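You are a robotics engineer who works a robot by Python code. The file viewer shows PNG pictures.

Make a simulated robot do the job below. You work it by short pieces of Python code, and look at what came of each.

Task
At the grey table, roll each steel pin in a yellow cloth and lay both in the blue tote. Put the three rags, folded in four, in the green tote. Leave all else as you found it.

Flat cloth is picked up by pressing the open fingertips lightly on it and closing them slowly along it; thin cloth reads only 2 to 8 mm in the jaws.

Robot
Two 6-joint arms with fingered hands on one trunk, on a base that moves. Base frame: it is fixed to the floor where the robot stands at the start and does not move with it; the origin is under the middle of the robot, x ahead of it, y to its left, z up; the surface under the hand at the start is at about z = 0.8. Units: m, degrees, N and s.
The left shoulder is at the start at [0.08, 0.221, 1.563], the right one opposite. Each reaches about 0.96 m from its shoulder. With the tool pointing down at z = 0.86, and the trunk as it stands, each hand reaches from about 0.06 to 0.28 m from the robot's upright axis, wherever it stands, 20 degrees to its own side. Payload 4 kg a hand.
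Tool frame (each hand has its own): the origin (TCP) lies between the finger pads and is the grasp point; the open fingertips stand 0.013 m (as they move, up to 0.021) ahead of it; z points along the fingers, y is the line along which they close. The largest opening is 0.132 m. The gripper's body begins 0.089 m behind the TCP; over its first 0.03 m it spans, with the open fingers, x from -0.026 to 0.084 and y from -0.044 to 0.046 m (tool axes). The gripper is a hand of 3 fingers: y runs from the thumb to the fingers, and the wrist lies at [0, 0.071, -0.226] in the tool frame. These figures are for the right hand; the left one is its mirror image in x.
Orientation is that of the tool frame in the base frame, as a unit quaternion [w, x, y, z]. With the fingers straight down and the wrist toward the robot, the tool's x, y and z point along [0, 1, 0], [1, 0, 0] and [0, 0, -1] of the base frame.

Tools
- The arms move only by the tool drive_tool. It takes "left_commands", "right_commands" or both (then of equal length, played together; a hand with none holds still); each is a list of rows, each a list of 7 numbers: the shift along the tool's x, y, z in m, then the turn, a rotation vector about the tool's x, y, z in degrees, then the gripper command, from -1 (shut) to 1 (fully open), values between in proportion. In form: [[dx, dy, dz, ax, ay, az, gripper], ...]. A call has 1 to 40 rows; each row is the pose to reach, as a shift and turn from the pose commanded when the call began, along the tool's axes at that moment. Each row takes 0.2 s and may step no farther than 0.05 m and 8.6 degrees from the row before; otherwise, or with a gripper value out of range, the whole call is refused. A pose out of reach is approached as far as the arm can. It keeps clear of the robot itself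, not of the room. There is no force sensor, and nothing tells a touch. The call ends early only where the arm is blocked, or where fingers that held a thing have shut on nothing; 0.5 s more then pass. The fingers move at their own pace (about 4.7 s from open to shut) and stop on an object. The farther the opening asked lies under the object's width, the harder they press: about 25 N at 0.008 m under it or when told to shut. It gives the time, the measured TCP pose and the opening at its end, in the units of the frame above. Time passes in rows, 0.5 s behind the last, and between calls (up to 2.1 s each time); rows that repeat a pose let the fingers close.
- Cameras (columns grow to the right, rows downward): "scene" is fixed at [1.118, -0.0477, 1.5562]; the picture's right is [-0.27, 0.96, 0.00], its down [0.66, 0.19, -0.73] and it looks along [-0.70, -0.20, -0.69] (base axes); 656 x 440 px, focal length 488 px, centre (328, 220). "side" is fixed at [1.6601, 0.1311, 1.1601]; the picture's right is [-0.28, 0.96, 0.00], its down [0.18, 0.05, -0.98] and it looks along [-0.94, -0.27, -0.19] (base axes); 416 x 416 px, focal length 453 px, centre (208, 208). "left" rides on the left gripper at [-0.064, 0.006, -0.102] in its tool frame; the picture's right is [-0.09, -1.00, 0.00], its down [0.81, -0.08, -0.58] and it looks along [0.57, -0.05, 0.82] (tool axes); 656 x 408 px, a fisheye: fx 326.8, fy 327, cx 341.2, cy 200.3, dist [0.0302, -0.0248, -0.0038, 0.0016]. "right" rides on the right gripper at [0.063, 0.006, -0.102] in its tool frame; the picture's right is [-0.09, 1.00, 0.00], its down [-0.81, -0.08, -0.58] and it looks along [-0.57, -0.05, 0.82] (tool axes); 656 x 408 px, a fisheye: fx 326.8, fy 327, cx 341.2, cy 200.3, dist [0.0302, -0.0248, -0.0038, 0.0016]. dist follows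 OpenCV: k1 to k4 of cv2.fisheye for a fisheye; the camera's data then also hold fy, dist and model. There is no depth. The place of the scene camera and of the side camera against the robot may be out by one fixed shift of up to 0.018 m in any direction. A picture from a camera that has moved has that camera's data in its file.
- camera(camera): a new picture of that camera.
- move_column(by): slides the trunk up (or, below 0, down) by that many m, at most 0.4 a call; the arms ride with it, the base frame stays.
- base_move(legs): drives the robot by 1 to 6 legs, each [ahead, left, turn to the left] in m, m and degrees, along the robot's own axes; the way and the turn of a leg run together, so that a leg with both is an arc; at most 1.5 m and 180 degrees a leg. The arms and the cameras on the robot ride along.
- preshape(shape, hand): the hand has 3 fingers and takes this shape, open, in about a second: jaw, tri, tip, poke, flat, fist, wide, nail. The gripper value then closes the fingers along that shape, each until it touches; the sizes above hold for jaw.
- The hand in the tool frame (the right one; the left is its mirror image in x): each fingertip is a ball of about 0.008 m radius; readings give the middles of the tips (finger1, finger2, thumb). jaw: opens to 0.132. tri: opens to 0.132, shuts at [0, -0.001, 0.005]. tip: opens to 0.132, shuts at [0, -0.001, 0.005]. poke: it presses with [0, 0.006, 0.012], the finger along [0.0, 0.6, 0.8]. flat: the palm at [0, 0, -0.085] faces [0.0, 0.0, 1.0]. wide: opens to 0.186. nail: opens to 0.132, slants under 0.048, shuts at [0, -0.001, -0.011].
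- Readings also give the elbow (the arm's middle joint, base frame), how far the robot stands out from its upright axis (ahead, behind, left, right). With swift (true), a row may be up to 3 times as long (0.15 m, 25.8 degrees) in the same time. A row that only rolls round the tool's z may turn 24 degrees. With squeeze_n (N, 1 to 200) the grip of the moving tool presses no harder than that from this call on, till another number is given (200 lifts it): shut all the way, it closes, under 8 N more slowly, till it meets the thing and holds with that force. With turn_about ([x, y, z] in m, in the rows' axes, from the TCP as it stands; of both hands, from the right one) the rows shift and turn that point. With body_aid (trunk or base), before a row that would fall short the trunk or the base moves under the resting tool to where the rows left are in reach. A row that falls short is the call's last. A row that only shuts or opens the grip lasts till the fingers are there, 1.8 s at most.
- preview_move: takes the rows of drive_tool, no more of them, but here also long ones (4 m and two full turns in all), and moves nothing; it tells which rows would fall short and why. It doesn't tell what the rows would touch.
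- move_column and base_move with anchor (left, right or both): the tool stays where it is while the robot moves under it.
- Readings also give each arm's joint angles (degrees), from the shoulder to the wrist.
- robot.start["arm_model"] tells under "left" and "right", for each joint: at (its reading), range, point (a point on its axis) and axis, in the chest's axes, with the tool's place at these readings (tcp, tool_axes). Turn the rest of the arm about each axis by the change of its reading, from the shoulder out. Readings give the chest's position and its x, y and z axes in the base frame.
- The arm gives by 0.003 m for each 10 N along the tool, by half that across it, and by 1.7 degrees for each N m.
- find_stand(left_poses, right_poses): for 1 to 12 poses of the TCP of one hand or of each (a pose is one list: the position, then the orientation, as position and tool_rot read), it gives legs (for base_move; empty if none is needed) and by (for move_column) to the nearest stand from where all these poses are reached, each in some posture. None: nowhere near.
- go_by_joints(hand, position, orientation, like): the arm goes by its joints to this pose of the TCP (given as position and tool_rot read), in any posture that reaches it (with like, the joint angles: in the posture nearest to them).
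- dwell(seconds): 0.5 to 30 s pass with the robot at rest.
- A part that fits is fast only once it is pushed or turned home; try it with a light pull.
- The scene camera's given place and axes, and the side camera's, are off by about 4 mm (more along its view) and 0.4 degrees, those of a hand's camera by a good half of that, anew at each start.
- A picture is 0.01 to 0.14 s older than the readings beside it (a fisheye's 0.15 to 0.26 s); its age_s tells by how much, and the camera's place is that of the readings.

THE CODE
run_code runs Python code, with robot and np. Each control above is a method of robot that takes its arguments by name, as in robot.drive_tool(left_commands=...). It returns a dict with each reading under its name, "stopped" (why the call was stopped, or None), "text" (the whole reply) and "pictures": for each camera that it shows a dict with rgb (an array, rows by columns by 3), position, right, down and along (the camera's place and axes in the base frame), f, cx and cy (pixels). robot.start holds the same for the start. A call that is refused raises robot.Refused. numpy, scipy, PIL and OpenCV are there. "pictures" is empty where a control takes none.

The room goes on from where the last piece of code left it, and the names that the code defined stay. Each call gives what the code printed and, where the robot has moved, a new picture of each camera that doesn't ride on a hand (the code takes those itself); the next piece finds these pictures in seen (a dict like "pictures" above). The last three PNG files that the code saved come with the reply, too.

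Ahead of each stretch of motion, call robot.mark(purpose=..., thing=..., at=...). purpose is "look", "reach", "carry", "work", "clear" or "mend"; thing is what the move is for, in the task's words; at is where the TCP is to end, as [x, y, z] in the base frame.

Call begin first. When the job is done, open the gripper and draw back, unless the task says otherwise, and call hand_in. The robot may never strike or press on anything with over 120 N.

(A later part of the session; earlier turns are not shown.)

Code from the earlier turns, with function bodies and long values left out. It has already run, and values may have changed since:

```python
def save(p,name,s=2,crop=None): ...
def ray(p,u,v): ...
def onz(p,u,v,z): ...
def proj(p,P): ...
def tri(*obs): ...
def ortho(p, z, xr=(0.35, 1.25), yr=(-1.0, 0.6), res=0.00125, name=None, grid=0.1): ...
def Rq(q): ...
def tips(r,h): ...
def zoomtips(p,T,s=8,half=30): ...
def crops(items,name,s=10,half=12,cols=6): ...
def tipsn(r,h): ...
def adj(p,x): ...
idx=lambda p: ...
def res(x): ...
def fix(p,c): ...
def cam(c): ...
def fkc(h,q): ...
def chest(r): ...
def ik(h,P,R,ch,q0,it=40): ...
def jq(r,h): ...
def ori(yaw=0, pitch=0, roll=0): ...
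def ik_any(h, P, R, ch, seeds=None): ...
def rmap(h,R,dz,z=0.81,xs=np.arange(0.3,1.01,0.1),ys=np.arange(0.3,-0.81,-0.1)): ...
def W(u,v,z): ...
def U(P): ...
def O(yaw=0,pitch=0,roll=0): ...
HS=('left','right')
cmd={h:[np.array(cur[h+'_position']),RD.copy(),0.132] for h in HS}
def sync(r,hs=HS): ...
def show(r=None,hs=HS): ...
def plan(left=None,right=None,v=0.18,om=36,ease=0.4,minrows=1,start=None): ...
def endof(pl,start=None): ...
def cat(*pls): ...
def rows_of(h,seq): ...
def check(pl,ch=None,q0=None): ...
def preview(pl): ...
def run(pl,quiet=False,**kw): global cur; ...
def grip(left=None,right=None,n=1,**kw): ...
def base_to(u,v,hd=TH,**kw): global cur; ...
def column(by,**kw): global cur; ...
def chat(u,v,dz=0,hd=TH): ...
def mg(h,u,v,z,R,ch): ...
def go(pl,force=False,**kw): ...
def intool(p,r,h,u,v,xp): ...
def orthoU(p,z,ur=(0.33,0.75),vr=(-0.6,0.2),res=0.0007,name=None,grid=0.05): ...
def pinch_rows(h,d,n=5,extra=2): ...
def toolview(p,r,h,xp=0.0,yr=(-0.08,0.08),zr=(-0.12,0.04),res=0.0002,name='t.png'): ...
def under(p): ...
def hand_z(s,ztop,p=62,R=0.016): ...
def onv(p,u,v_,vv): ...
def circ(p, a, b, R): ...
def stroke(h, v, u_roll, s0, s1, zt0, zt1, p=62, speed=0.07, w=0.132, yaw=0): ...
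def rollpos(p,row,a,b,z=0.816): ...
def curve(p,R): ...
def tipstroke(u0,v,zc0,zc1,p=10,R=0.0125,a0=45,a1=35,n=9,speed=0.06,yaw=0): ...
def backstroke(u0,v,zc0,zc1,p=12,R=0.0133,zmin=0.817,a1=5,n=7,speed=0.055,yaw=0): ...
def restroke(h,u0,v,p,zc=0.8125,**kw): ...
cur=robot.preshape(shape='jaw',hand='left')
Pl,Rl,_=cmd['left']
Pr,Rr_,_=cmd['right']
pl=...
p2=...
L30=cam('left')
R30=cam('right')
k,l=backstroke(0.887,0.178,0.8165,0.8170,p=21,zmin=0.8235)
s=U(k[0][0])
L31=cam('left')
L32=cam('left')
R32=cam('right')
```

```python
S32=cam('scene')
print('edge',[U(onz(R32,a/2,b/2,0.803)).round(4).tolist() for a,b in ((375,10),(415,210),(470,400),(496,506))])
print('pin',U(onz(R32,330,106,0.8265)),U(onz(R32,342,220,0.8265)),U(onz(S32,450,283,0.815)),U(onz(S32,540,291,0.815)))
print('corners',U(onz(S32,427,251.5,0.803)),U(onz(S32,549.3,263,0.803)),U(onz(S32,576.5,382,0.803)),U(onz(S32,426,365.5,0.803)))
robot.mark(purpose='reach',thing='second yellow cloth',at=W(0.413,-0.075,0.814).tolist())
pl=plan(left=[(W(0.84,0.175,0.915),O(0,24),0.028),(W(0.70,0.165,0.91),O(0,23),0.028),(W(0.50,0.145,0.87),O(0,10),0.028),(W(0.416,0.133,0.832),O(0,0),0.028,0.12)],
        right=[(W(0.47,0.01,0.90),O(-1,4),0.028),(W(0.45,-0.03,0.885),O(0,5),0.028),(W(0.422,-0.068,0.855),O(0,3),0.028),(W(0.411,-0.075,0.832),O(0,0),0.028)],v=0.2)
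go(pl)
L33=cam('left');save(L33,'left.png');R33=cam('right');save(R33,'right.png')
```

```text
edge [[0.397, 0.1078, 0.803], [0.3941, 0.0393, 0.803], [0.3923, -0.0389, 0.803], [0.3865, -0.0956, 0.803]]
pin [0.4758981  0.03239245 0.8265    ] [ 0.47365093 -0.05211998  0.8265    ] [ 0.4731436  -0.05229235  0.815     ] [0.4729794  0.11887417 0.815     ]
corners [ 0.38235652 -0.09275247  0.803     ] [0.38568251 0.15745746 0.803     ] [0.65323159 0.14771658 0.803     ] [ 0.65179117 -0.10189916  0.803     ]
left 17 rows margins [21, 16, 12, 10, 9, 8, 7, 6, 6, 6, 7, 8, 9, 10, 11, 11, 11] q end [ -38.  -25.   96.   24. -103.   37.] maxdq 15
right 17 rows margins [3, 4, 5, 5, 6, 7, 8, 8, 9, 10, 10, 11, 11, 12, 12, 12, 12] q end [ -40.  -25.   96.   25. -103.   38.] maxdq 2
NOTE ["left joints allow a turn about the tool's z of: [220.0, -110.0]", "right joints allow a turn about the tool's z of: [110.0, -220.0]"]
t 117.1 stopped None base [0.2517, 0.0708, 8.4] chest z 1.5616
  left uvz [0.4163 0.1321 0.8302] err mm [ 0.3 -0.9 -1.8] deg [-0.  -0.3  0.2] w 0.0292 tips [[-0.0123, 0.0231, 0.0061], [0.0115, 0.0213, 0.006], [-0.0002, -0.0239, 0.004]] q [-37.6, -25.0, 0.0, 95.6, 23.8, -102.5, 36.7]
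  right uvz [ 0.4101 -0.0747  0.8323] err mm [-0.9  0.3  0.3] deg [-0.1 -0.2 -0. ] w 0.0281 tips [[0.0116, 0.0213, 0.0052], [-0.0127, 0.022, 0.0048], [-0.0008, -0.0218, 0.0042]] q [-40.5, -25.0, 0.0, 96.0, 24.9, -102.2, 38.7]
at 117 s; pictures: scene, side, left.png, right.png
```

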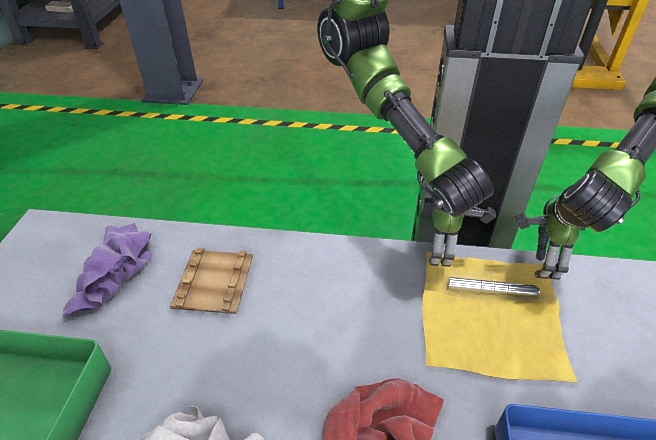

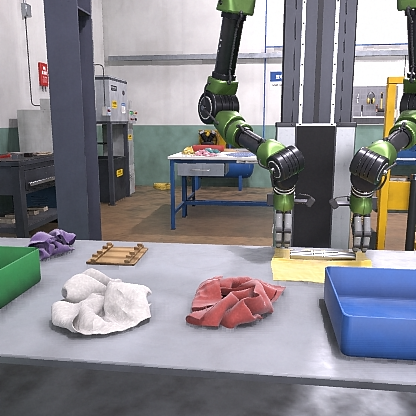

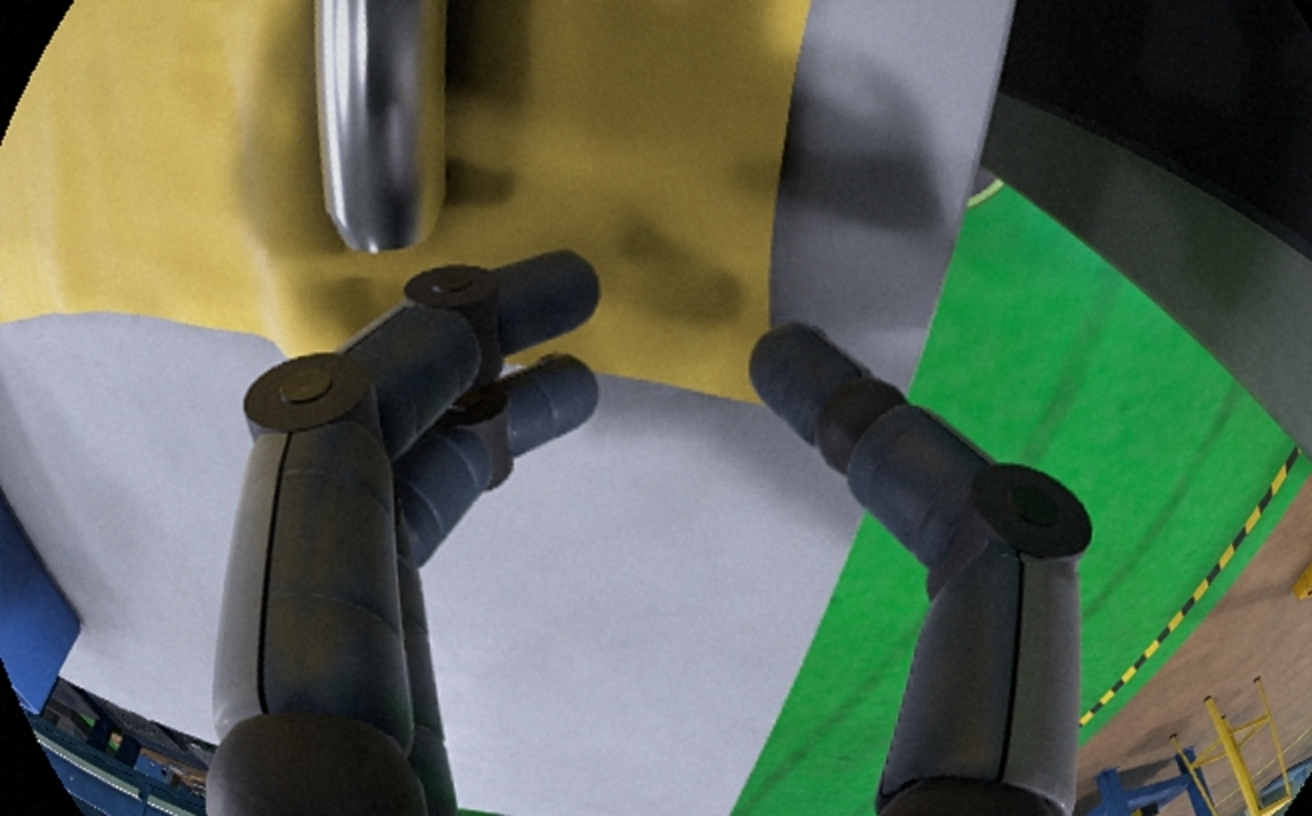

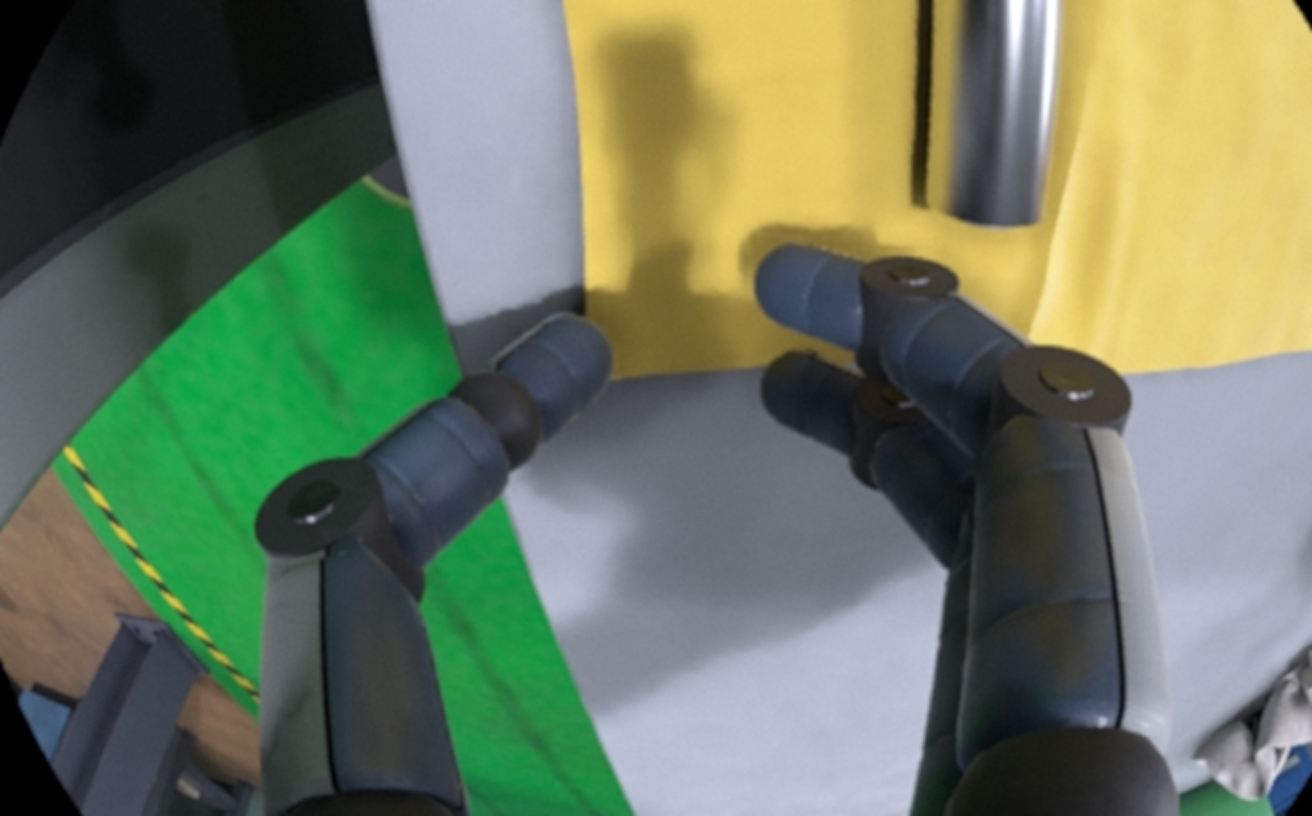

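```python
sync(cur)
print(U(onz(L33,384,145,0.803)),U(onz(R33,292,140,0.803)),'pin ends',U(onz(L33,190,125,0.827)),U(onz(R33,500,113,0.827)))
pl=plan(right=[(W(0.411,-0.073,0.8128),O(0,0),0.028)],left=[(W(0.4165,0.135,0.8128),O(0,0),0.028)],v=0.035)
go(pl,quiet=True)
robot.mark(purpose='work',thing='second yellow cloth: pinch the near edge and lay it over the pin',at=W(0.502,-0.073,0.824).tolist())
run({h:pinch_rows(h,W(-0.003,0,0)) for h in HS},squeeze_n=20)
L34=cam('left');R34=cam('right');save(L34,'left.png');save(R34,'right.png')
```

```text
[0.39600716 0.12607311 0.803     ] [ 0.39007658 -0.0684563   0.803     ] pin ends [0.47140882 0.11276735 0.827     ] [ 0.47206232 -0.05258324  0.827     ]
left 5 rows margins [12, 12, 13, 14, 14] q end [ -37.  -24.   92.   23. -101.   35.] maxdq 1
right 5 rows margins [12, 13, 14, 14, 15] q end [ -40.  -23.   91.   25. -100.   37.] maxdq 2
NOTE ["left joints allow a turn about the tool's z of: [220.0, -110.0]", "right joints allow a turn about the tool's z of: [110.0, -220.0]"]
NOTE ["left joints allow a turn about the tool's z of: [220.0, -110.0]", "right joints allow a turn about the tool's z of: [100.0, -220.0]"]
t 122.2 stopped None base [0.2517, 0.0708, 8.3] chest z 1.5617
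  left uvz [0.4157 0.134  0.8159] err mm [ 2.2 -1.   3.1] deg [-0.2  0.   0.2] w 0.0 tips [[-0.0124, 0.0055, 0.0052], [0.0118, 0.0076, 0.0052], [0.0002, -0.0045, 0.0043]] q [-37.0, -24.2, 0.0, 92.3, 23.5, -100.7, 35.1]
  right uvz [ 0.4112 -0.072   0.8155] err mm [3.2 1.  2.7] deg [ 0.4  0.  -0. ] w 0.0 tips [[0.0124, 0.0072, 0.0064], [-0.0117, 0.0062, 0.0063], [0.0001, -0.0049, 0.0049]] q [-40.2, -23.5, 0.0, 91.8, 25.1, -99.9, 37.1]
at 122 s; pictures: scene, side, left.png, right.png
```

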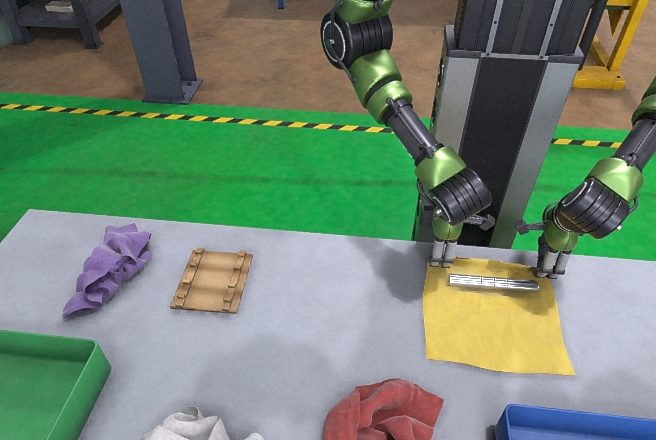

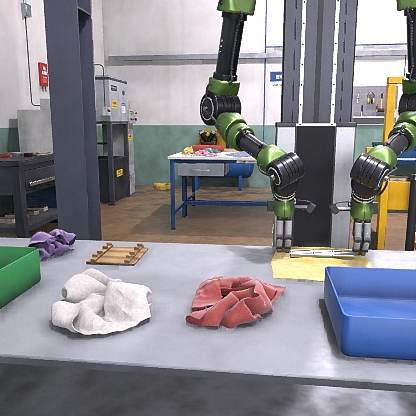

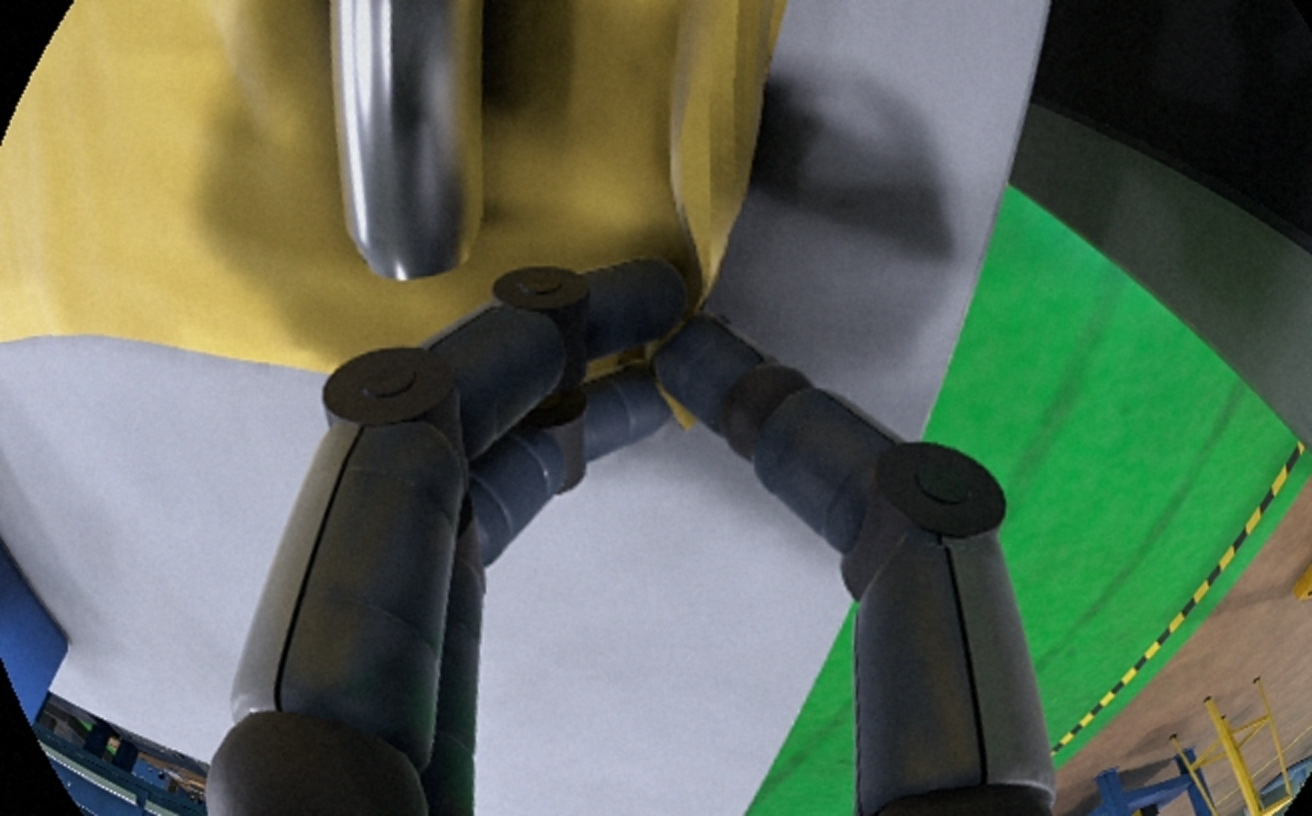

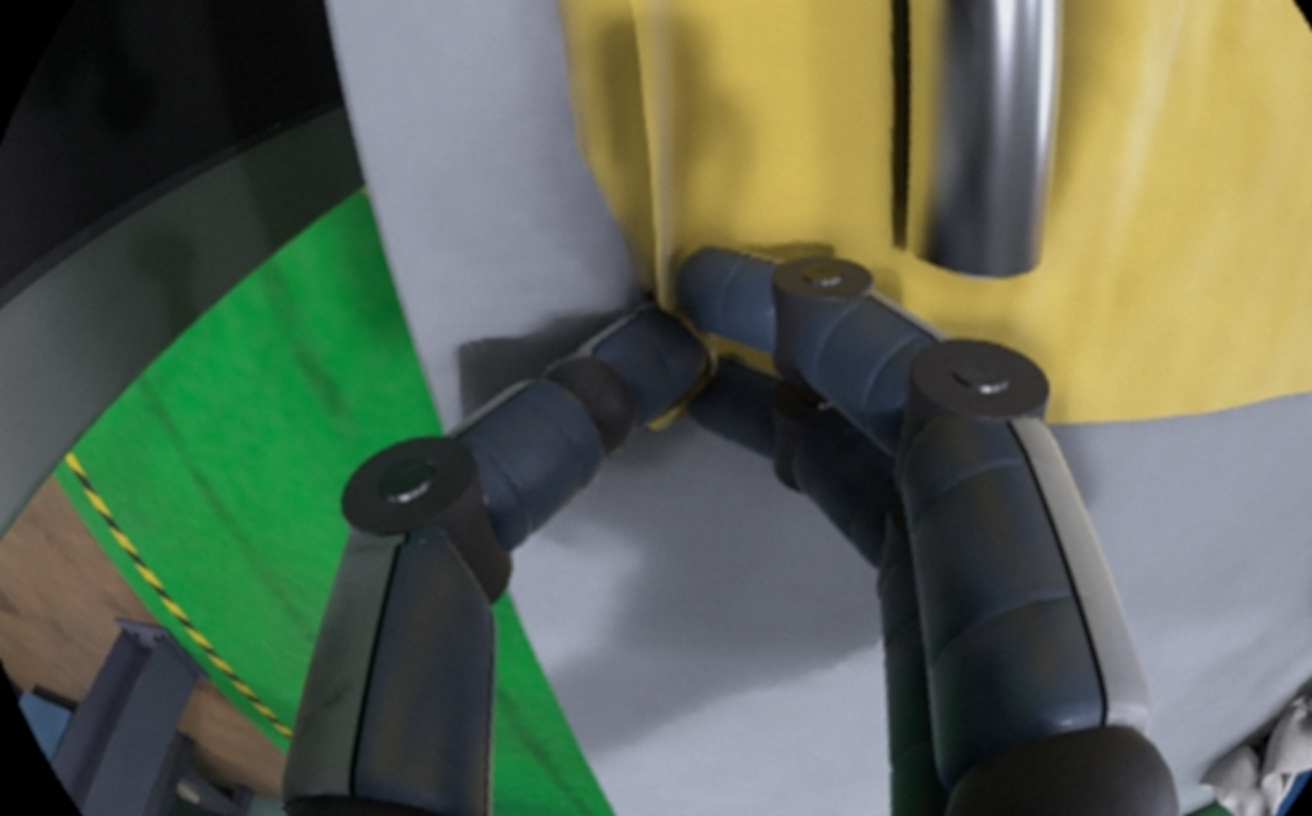

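```python
sh=-0.009
arc=[(0.423,0.834,2),(0.448,0.849,4),(0.480,0.851,3),(0.505,0.840,0),(0.515,0.824,0)]
pl=plan(right=[(W(u+sh,-0.073,z),O(0,p),0.0) for u,z,p in arc],left=[(W(u+sh+0.003,0.135,z),O(0,p),0.0) for u,z,p in arc],v=0.065)
go(pl,quiet=True)
robot.mark(purpose='clear',thing='second yellow cloth',at=W(0.545,-0.073,0.862).tolist())
arc=[(0.528,0.8215,1,0.03),(0.548,0.824,5,0.05),(0.548,0.862,12,0.09)]
pl=plan(right=[(W(u+sh,-0.073,z),O(0,p),0.03,s) for u,z,p,s in arc],left=[(W(u+sh+0.003,0.135,z),O(0,p),0.03,s) for u,z,p,s in arc],ease=0.3)
go(pl)
L35=cam('left');R35=cam('right');save(L35,'left.png');save(R35,'right.png');save(cam('scene'),'sc.png',6,(410,235,590,395))
```

```text
left 12 rows margins [14, 13, 12, 11, 10, 8, 6, 5, 3, 4, 5, 5] q end [ -25.  -13.   86.   17. -109.   26.] maxdq 3
right 12 rows margins [15, 14, 13, 12, 10, 9, 7, 5, 4, 4, 5, 6] q end [ -27.  -13.   86.   18. -109.   27.] maxdq 3
NOTE ["left joints allow a turn about the tool's z of: [200.0, -130.0]", "right joints allow a turn about the tool's z of: [130.0, -200.0]"]
left 8 rows margins [5, 6, 6, 7, 8, 10, 9, 9] q end [ -26.  -18.   98.   13. -106.   27.] maxdq 6
right 8 rows margins [6, 6, 6, 8, 9, 10, 10, 9] q end [ -29.  -18.   98.   13. -105.   29.] maxdq 6
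NOTE ["left joints allow a turn about the tool's z of: [200.0, -130.0]", "right joints allow a turn about the tool's z of: [120.0, -200.0]"]
t 127.5 stopped None base [0.2517, 0.0708, 8.4] chest z 1.5616
  left uvz [0.5423 0.135  0.8622] err mm [0.3 0.  0.2] deg [0.1 0.  0.2] w 0.031 tips [[-0.0125, 0.0223, 0.0045], [0.0119, 0.0233, 0.005], [-0.0003, -0.0249, 0.0034]] q [-26.1, -18.0, 0.0, 98.2, 12.5, -105.3, 27.2]
  right uvz [ 0.5398 -0.0733  0.8619] err mm [ 0.8 -0.3 -0.1] deg [ 0.2  0.3 -0.2] w 0.0295 tips [[0.0121, 0.0228, 0.0057], [-0.0115, 0.0231, 0.0054], [0.0008, -0.0242, 0.004]] q [-28.5, -17.2, 0.0, 97.5, 13.6, -105.2, 28.9]
at 127 s; pictures: scene, side, left.png, right.png, sc.png
```

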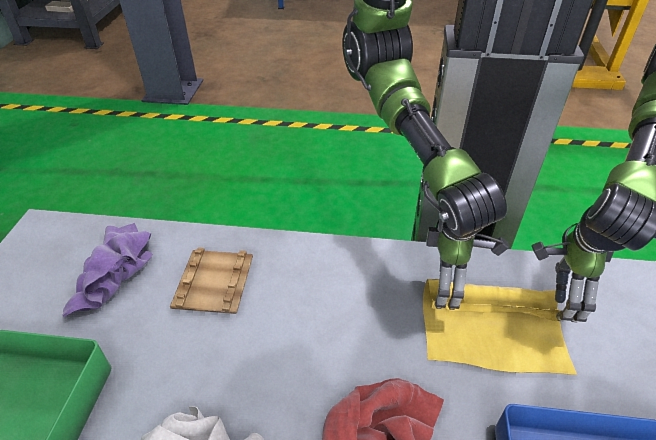

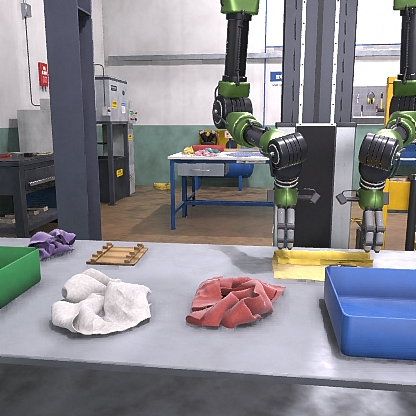

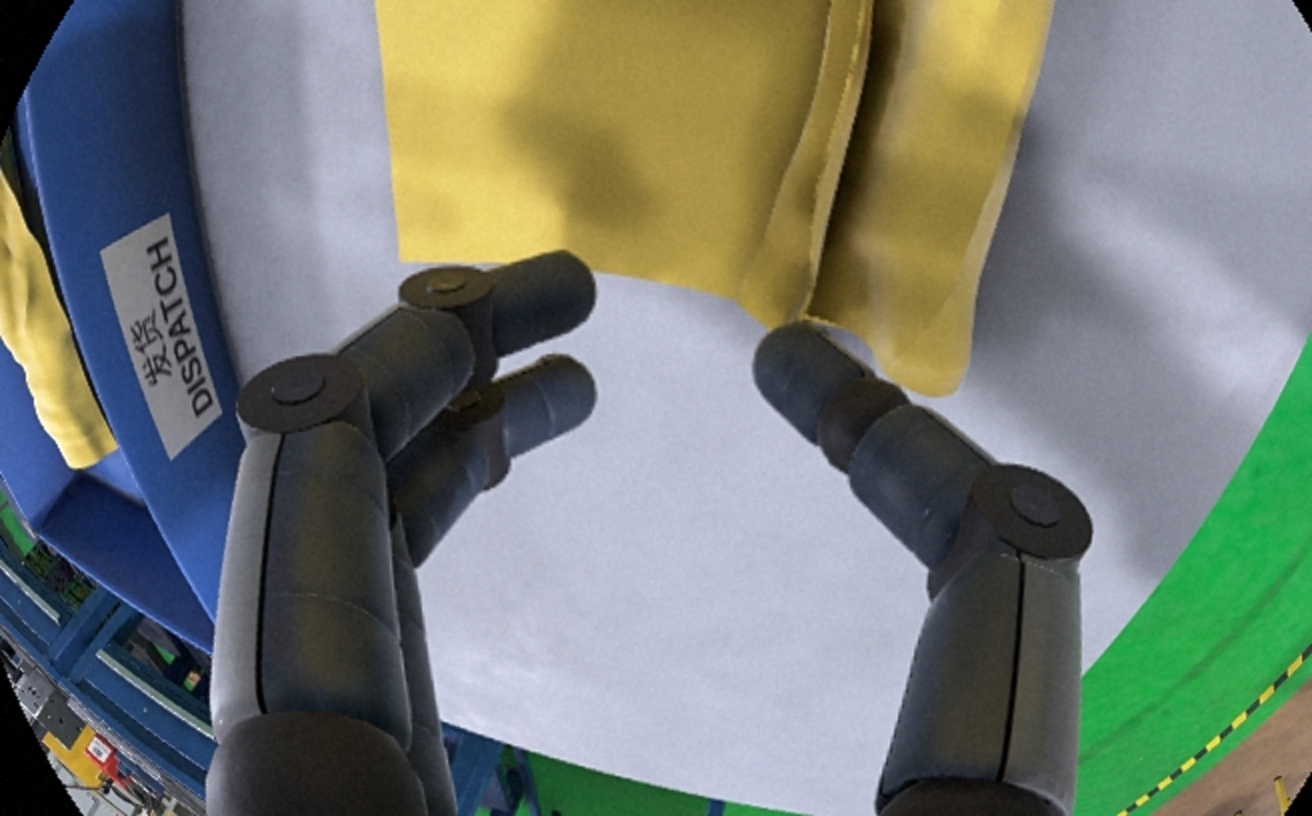

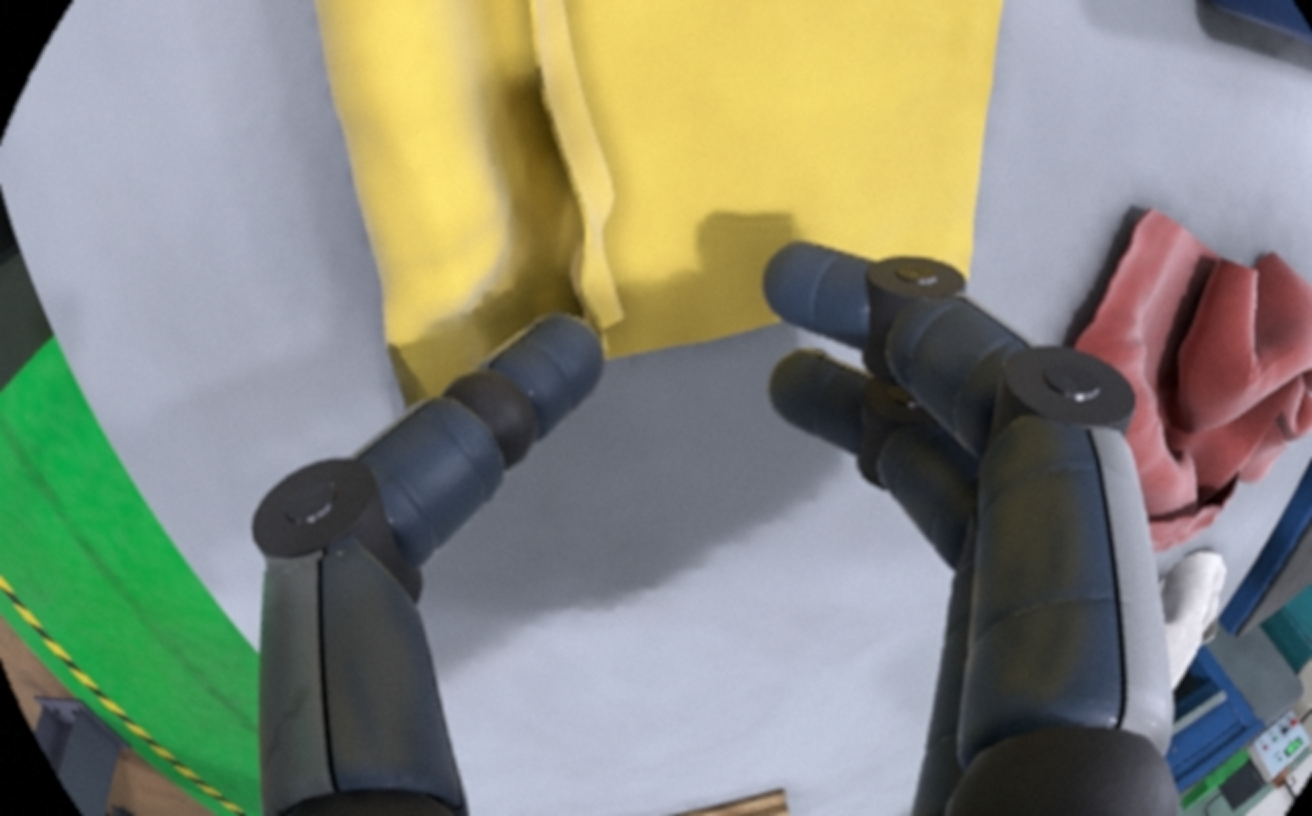

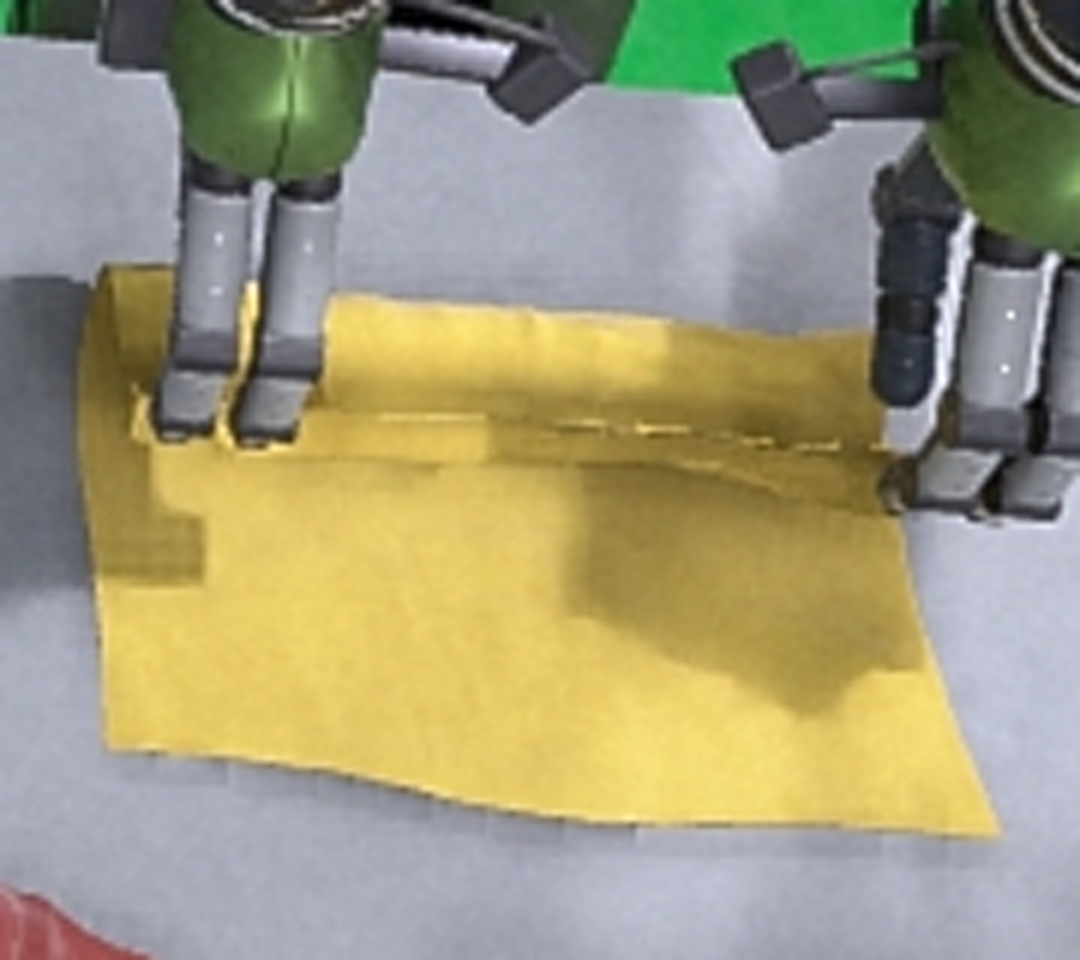

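```python
rollpos(L35,60,885,1035);rollpos(R35,60,328,478)
a=U(onz(L35,960/2,30,0.816));b=U(onz(R35,403/2,30,0.816));print(a,b)
u0=(a[0]+b[0])/2;print(u0)
k,l=backstroke(u0,0.031,0.8115,0.8125,p=8);s=U(k[0][0]);print(l,[U(kk[0])[[0,2]].round(4).tolist() for kk in k])
robot.mark(purpose='work',thing='roll the second pin in the yellow cloth',at=k[-1][0].tolist())
pl=plan(left=[(W(0.50,0.095,0.862),O(0,11),0.0),(W(s[0]-0.004,0.035,0.85),O(0,9),0.0),(W(s[0]-0.009,0.031,0.823),O(0,8),0.0,0.06)],
        right=[(W(0.55,-0.13,0.872),O(0,15),0.03),(W(0.57,-0.21,0.885),O(0,19),0.03),(W(0.575,-0.23,0.89),O(0,20),0.03)],v=0.11)
p2=plan(left=k,start=endof(pl),ease=0.25);p2['right']=[pl['right'][-1]]*len(p2['left'])
go(cat(pl,p2))
L36=cam('left');save(L36,'left.png');save(cam('scene'),'sc.png',6,(410,235,590,395))
```

```text
[0.5118 0.0773 0.816 ] [0.4796 0.0689 0.816 ] centre [0.4957 0.0731 0.816 ] width -0.0321
[ 0.4792 -0.0082  0.816 ] [ 0.5116 -0.0165  0.816 ] centre [ 0.4954 -0.0124  0.816 ] width 0.0324
[0.49594457 0.07345758 0.816     ] [ 0.49563291 -0.01276626  0.816     ]
0.49578874353642854
0.037211751208417077 [[0.4646, 0.8169], [0.4754, 0.8212], [0.4862, 0.8255], [0.497, 0.8299], [0.5082, 0.8337], [0.5202, 0.8359], [0.5326, 0.8364]]
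left 20 rows margins [9, 10, 11, 12, 14, 15, 17, 18, 19, 20, 21, 21, 21, 19, 18, 17, 16, 15, 14, 14] q end [ -43.   -7.   84.   22. -101.   43.] maxdq 5
right 20 rows margins [9, 9, 9, 9, 9, 9, 10, 10, 10, 11, 11, 11, 11, 11, 11, 11, 11, 11, 11, 11] q end [   9.  -22.  106.   -3. -104.   -9.] maxdq 6
NOTE ["left joints allow a turn about the tool's z of: [220.0, -110.0]", "right joints allow a turn about the tool's z of: [80.0, -150.0]"]
t 131.8 stopped None base [0.2517, 0.0708, 8.4] chest z 1.5616
  left uvz [0.5325 0.0307 0.8373] err mm [-0.1 -0.3  0.9] deg [ 0.  -0.1 -0.2] w 0.0 tips [[-0.0121, 0.0021, 0.0031], [0.0125, 0.0008, 0.0041], [-0.0002, -0.0009, 0.0021]] q [-42.7, -7.1, 0.0, 84.1, 21.4, -100.8, 42.3]
  right uvz [ 0.5763 -0.2303  0.8893] err mm [ 1.3 -0.3 -0.7] deg [0.3 0.1 0.2] w 0.0295 tips [[0.0121, 0.0228, 0.0057], [-0.0115, 0.0231, 0.0054], [0.0008, -0.0242, 0.004]] q [8.5, -21.9, 0.0, 105.8, -3.0, -103.8, -9.3]
at 133 s; pictures: scene, side, left.png, sc.png
```

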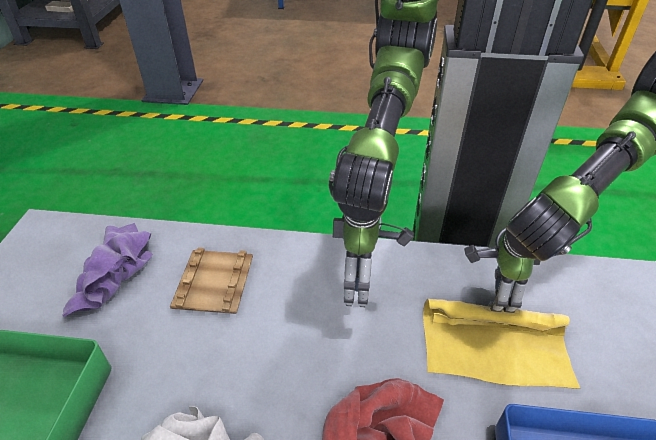

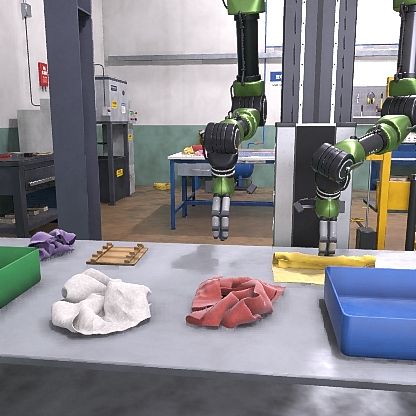

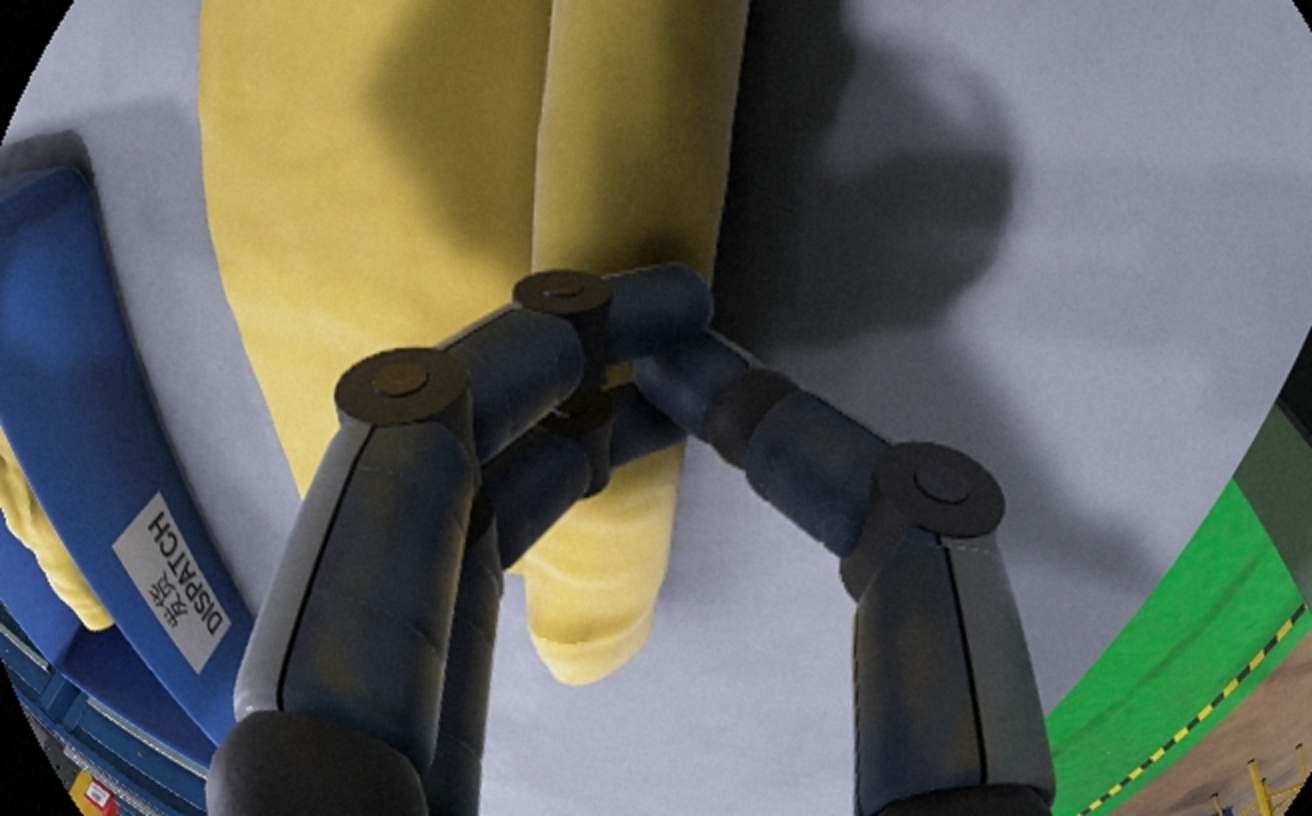

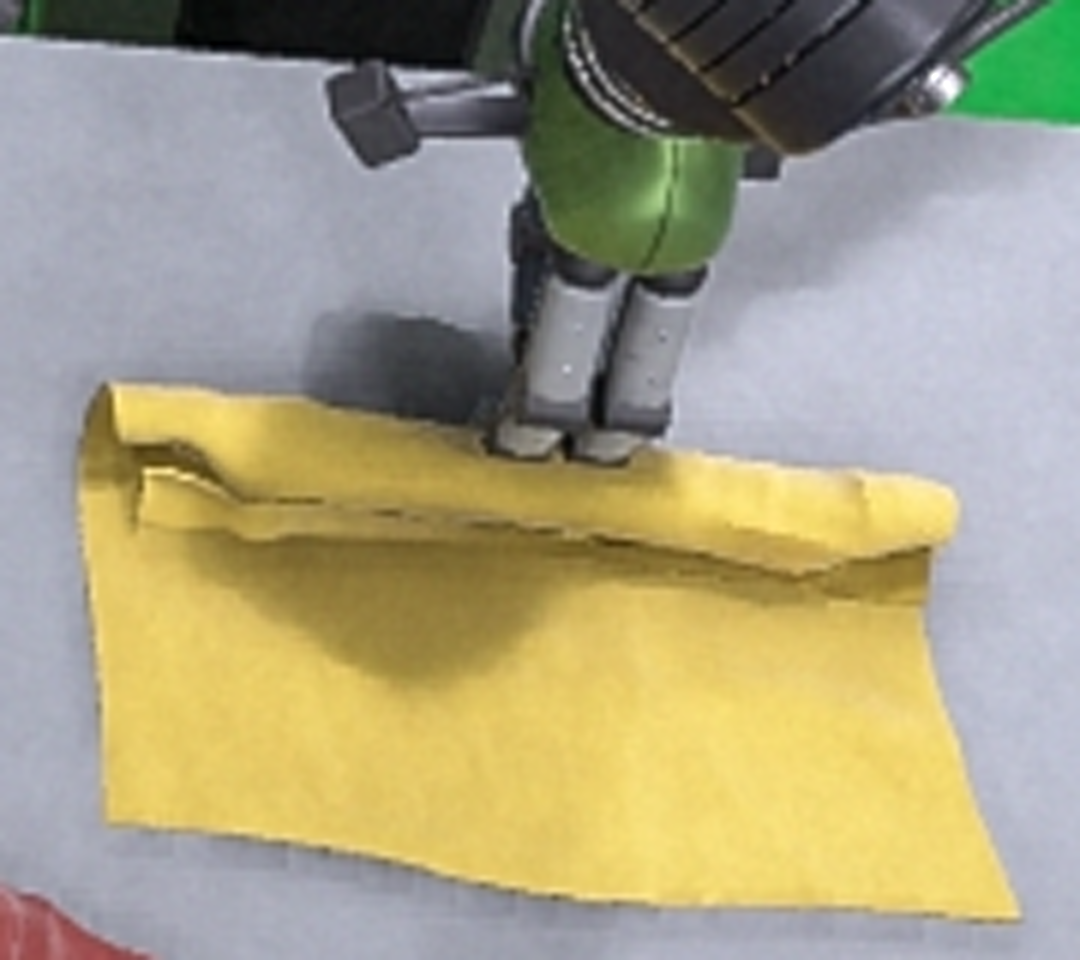

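```python
rollpos(L36,30,550,746);rollpos(L36,240,534,718);rollpos(L36,560,520,667)
S36=cam('scene');print('far edge',[U(onz(S36,410+a/6,235+b/6,0.803)).round(3).tolist() for a,b in ((106,823),(600,903),(1020,920))])
k,l=restroke('left',0.543,0.031,9,zc=0.8118,zmin=0.826);print(l,[U(kk[0])[[0,2]].round(4).tolist() for kk in k])
k[2]=(W(U(k[3][0])[0]-0.007,0.031,0.831),*k[2][1:])
go(plan(left=k,ease=0.3))
L37=cam('left');save(L37,'left.png');save(cam('scene'),'sc.png',6,(410,255,600,415))
```

```text
[ 0.5634 -0.0265  0.816 ] [ 0.5274 -0.0293  0.816 ] centre [ 0.5454 -0.0279  0.816 ] width -0.036
[0.566  0.0169 0.816 ] [0.5278 0.012  0.816 ] centre [0.5469 0.0144 0.816 ] width -0.0382
[0.5752 0.1193 0.816 ] [0.5307 0.1067 0.816 ] centre [0.5529 0.113  0.816 ] width -0.0445
far edge [[0.664, -0.099, 0.803], [0.673, 0.036, 0.803], [0.664, 0.151, 0.803]]
0.02409484949283385 [[0.5206, 0.85], [0.5196, 0.846], [0.5136, 0.823], [0.5216, 0.8259], [0.5286, 0.8288], [0.5356, 0.8316], [0.543, 0.8339], [0.5507, 0.8356], [0.5587, 0.8365], [0.5667, 0.8367]]
left 9 rows margins [13, 13, 16, 17, 15, 14, 14, 13, 13] q end [ -39.   -4.   81.   20. -101.   39.] maxdq 3
NOTE ["left joints allow a turn about the tool's z of: [220.0, -120.0]"]
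t 137.0 stopped None base [0.2517, 0.0708, 8.4] chest z 1.5617
  left uvz [0.5667 0.0303 0.8374] err mm [ 0.  -0.7  0.7] deg [ 0.2 -0.  -0.3] w 0.0 tips [[-0.0121, 0.0021, 0.0031], [0.0122, -0.0001, 0.0042], [-0.0002, -0.0009, 0.0021]] q [-39.3, -3.5, 0.0, 80.6, 19.4, -101.4, 39.2]
at 137 s; pictures: scene, side, left.png, sc.png
```

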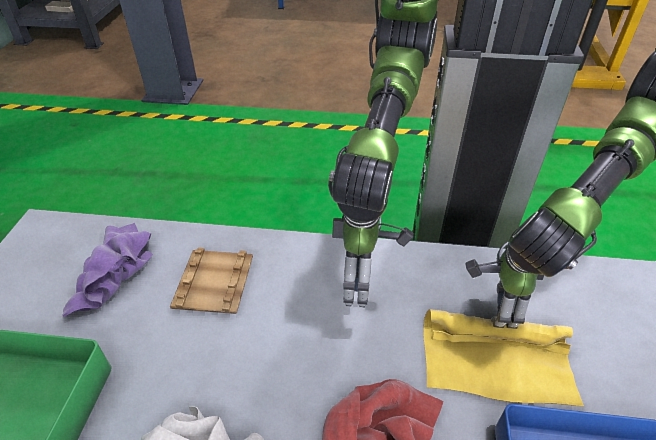

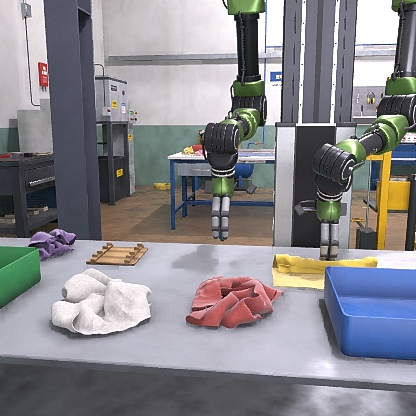

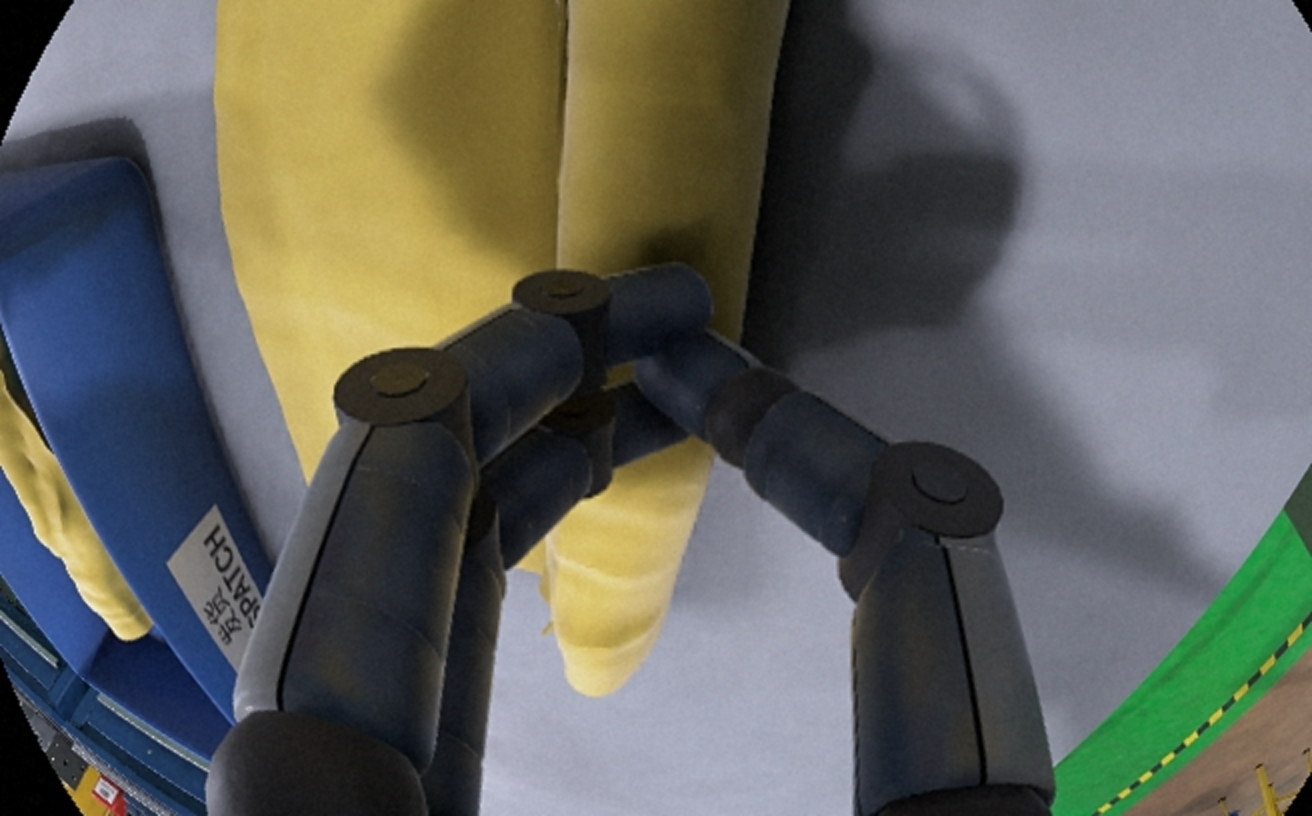

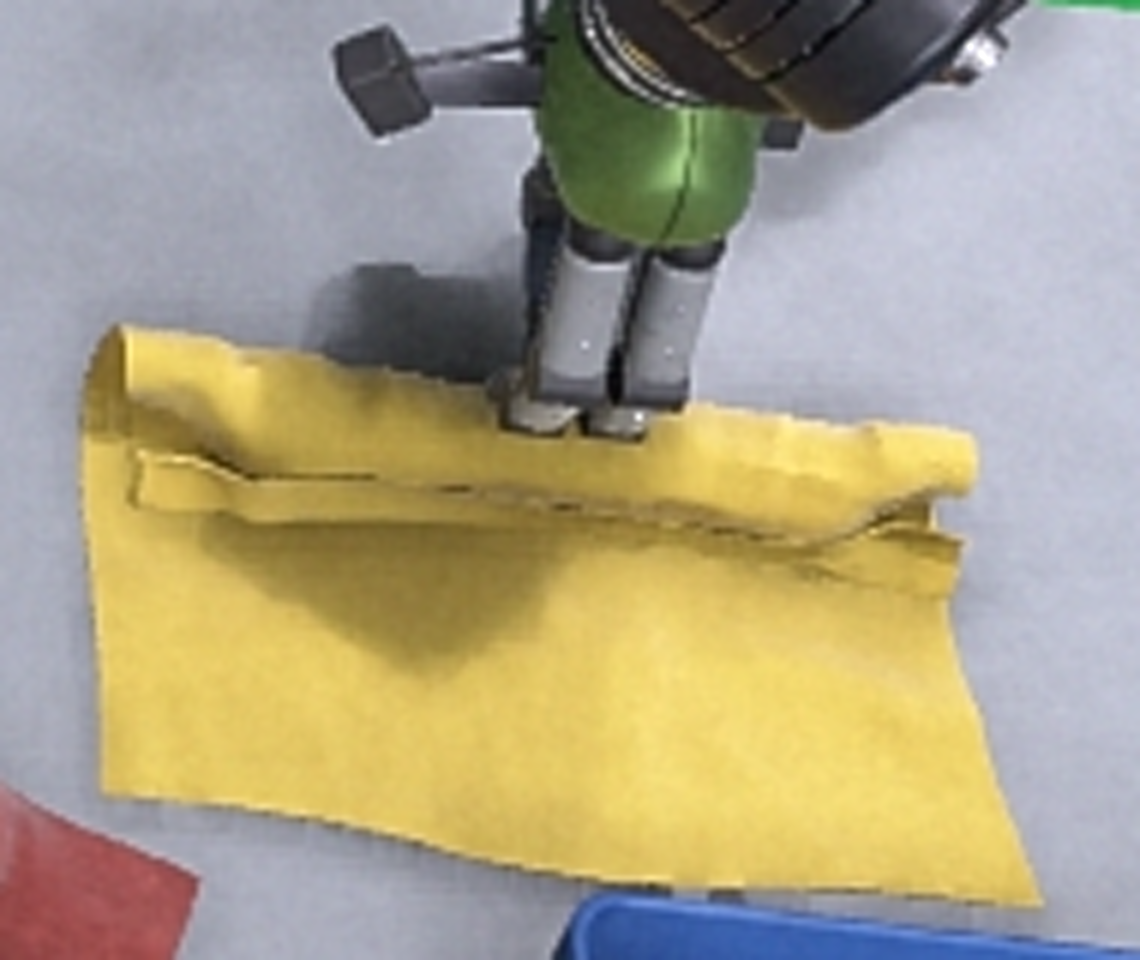

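```python
rollpos(L37,30,568,786);rollpos(L37,240,558,755);rollpos(L37,560,548,692)
robot.mark(purpose='mend',thing='roll the second pin over the hem',at=W(0.594,0.031,0.835).tolist())
go(plan(left=[(W(0.568,0.031,0.8328),O(0,9),0.0,0.015),(W(0.582,0.031,0.8338),O(0,9),0.0,0.03),(W(0.594,0.031,0.8348),O(0,9),0.0,0.03)],ease=0.3))
L38=cam('left');save(L38,'left.png');save(cam('scene'),'sc.png',6,(410,255,600,415))
```

```text
[ 0.5946 -0.0271  0.816 ] [ 0.5549 -0.0308  0.816 ] centre [ 0.5747 -0.0289  0.816 ] width -0.0396
[0.5954 0.0162 0.816 ] [0.5551 0.0104 0.816 ] centre [0.5753 0.0133 0.816 ] width -0.0404
[0.6009 0.1174 0.816 ] [0.5582 0.1048 0.816 ] centre [0.5795 0.1111 0.816 ] width -0.0428
left 8 rows margins [13, 14, 14, 14, 13, 13, 13, 13] q end [ -37.   -0.   76.   18. -102.   37.] maxdq 1
NOTE ["left joints allow a turn about the tool's z of: [210.0, -120.0]"]
t 139.0 stopped None base [0.2517, 0.0708, 8.4] chest z 1.5616
  left uvz [0.5938 0.0303 0.8364] err mm [-0.2 -0.7  1.6] deg [ 0.2 -0.  -0.3] w 0.0 tips [[-0.0114, 0.0009, 0.0034], [0.0122, -0.0001, 0.0042], [-0.0002, -0.0009, 0.0021]] q [-36.6, -0.2, 0.0, 76.8, 18.2, -101.8, 36.5]
at 139 s; pictures: scene, side, left.png, sc.png
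```

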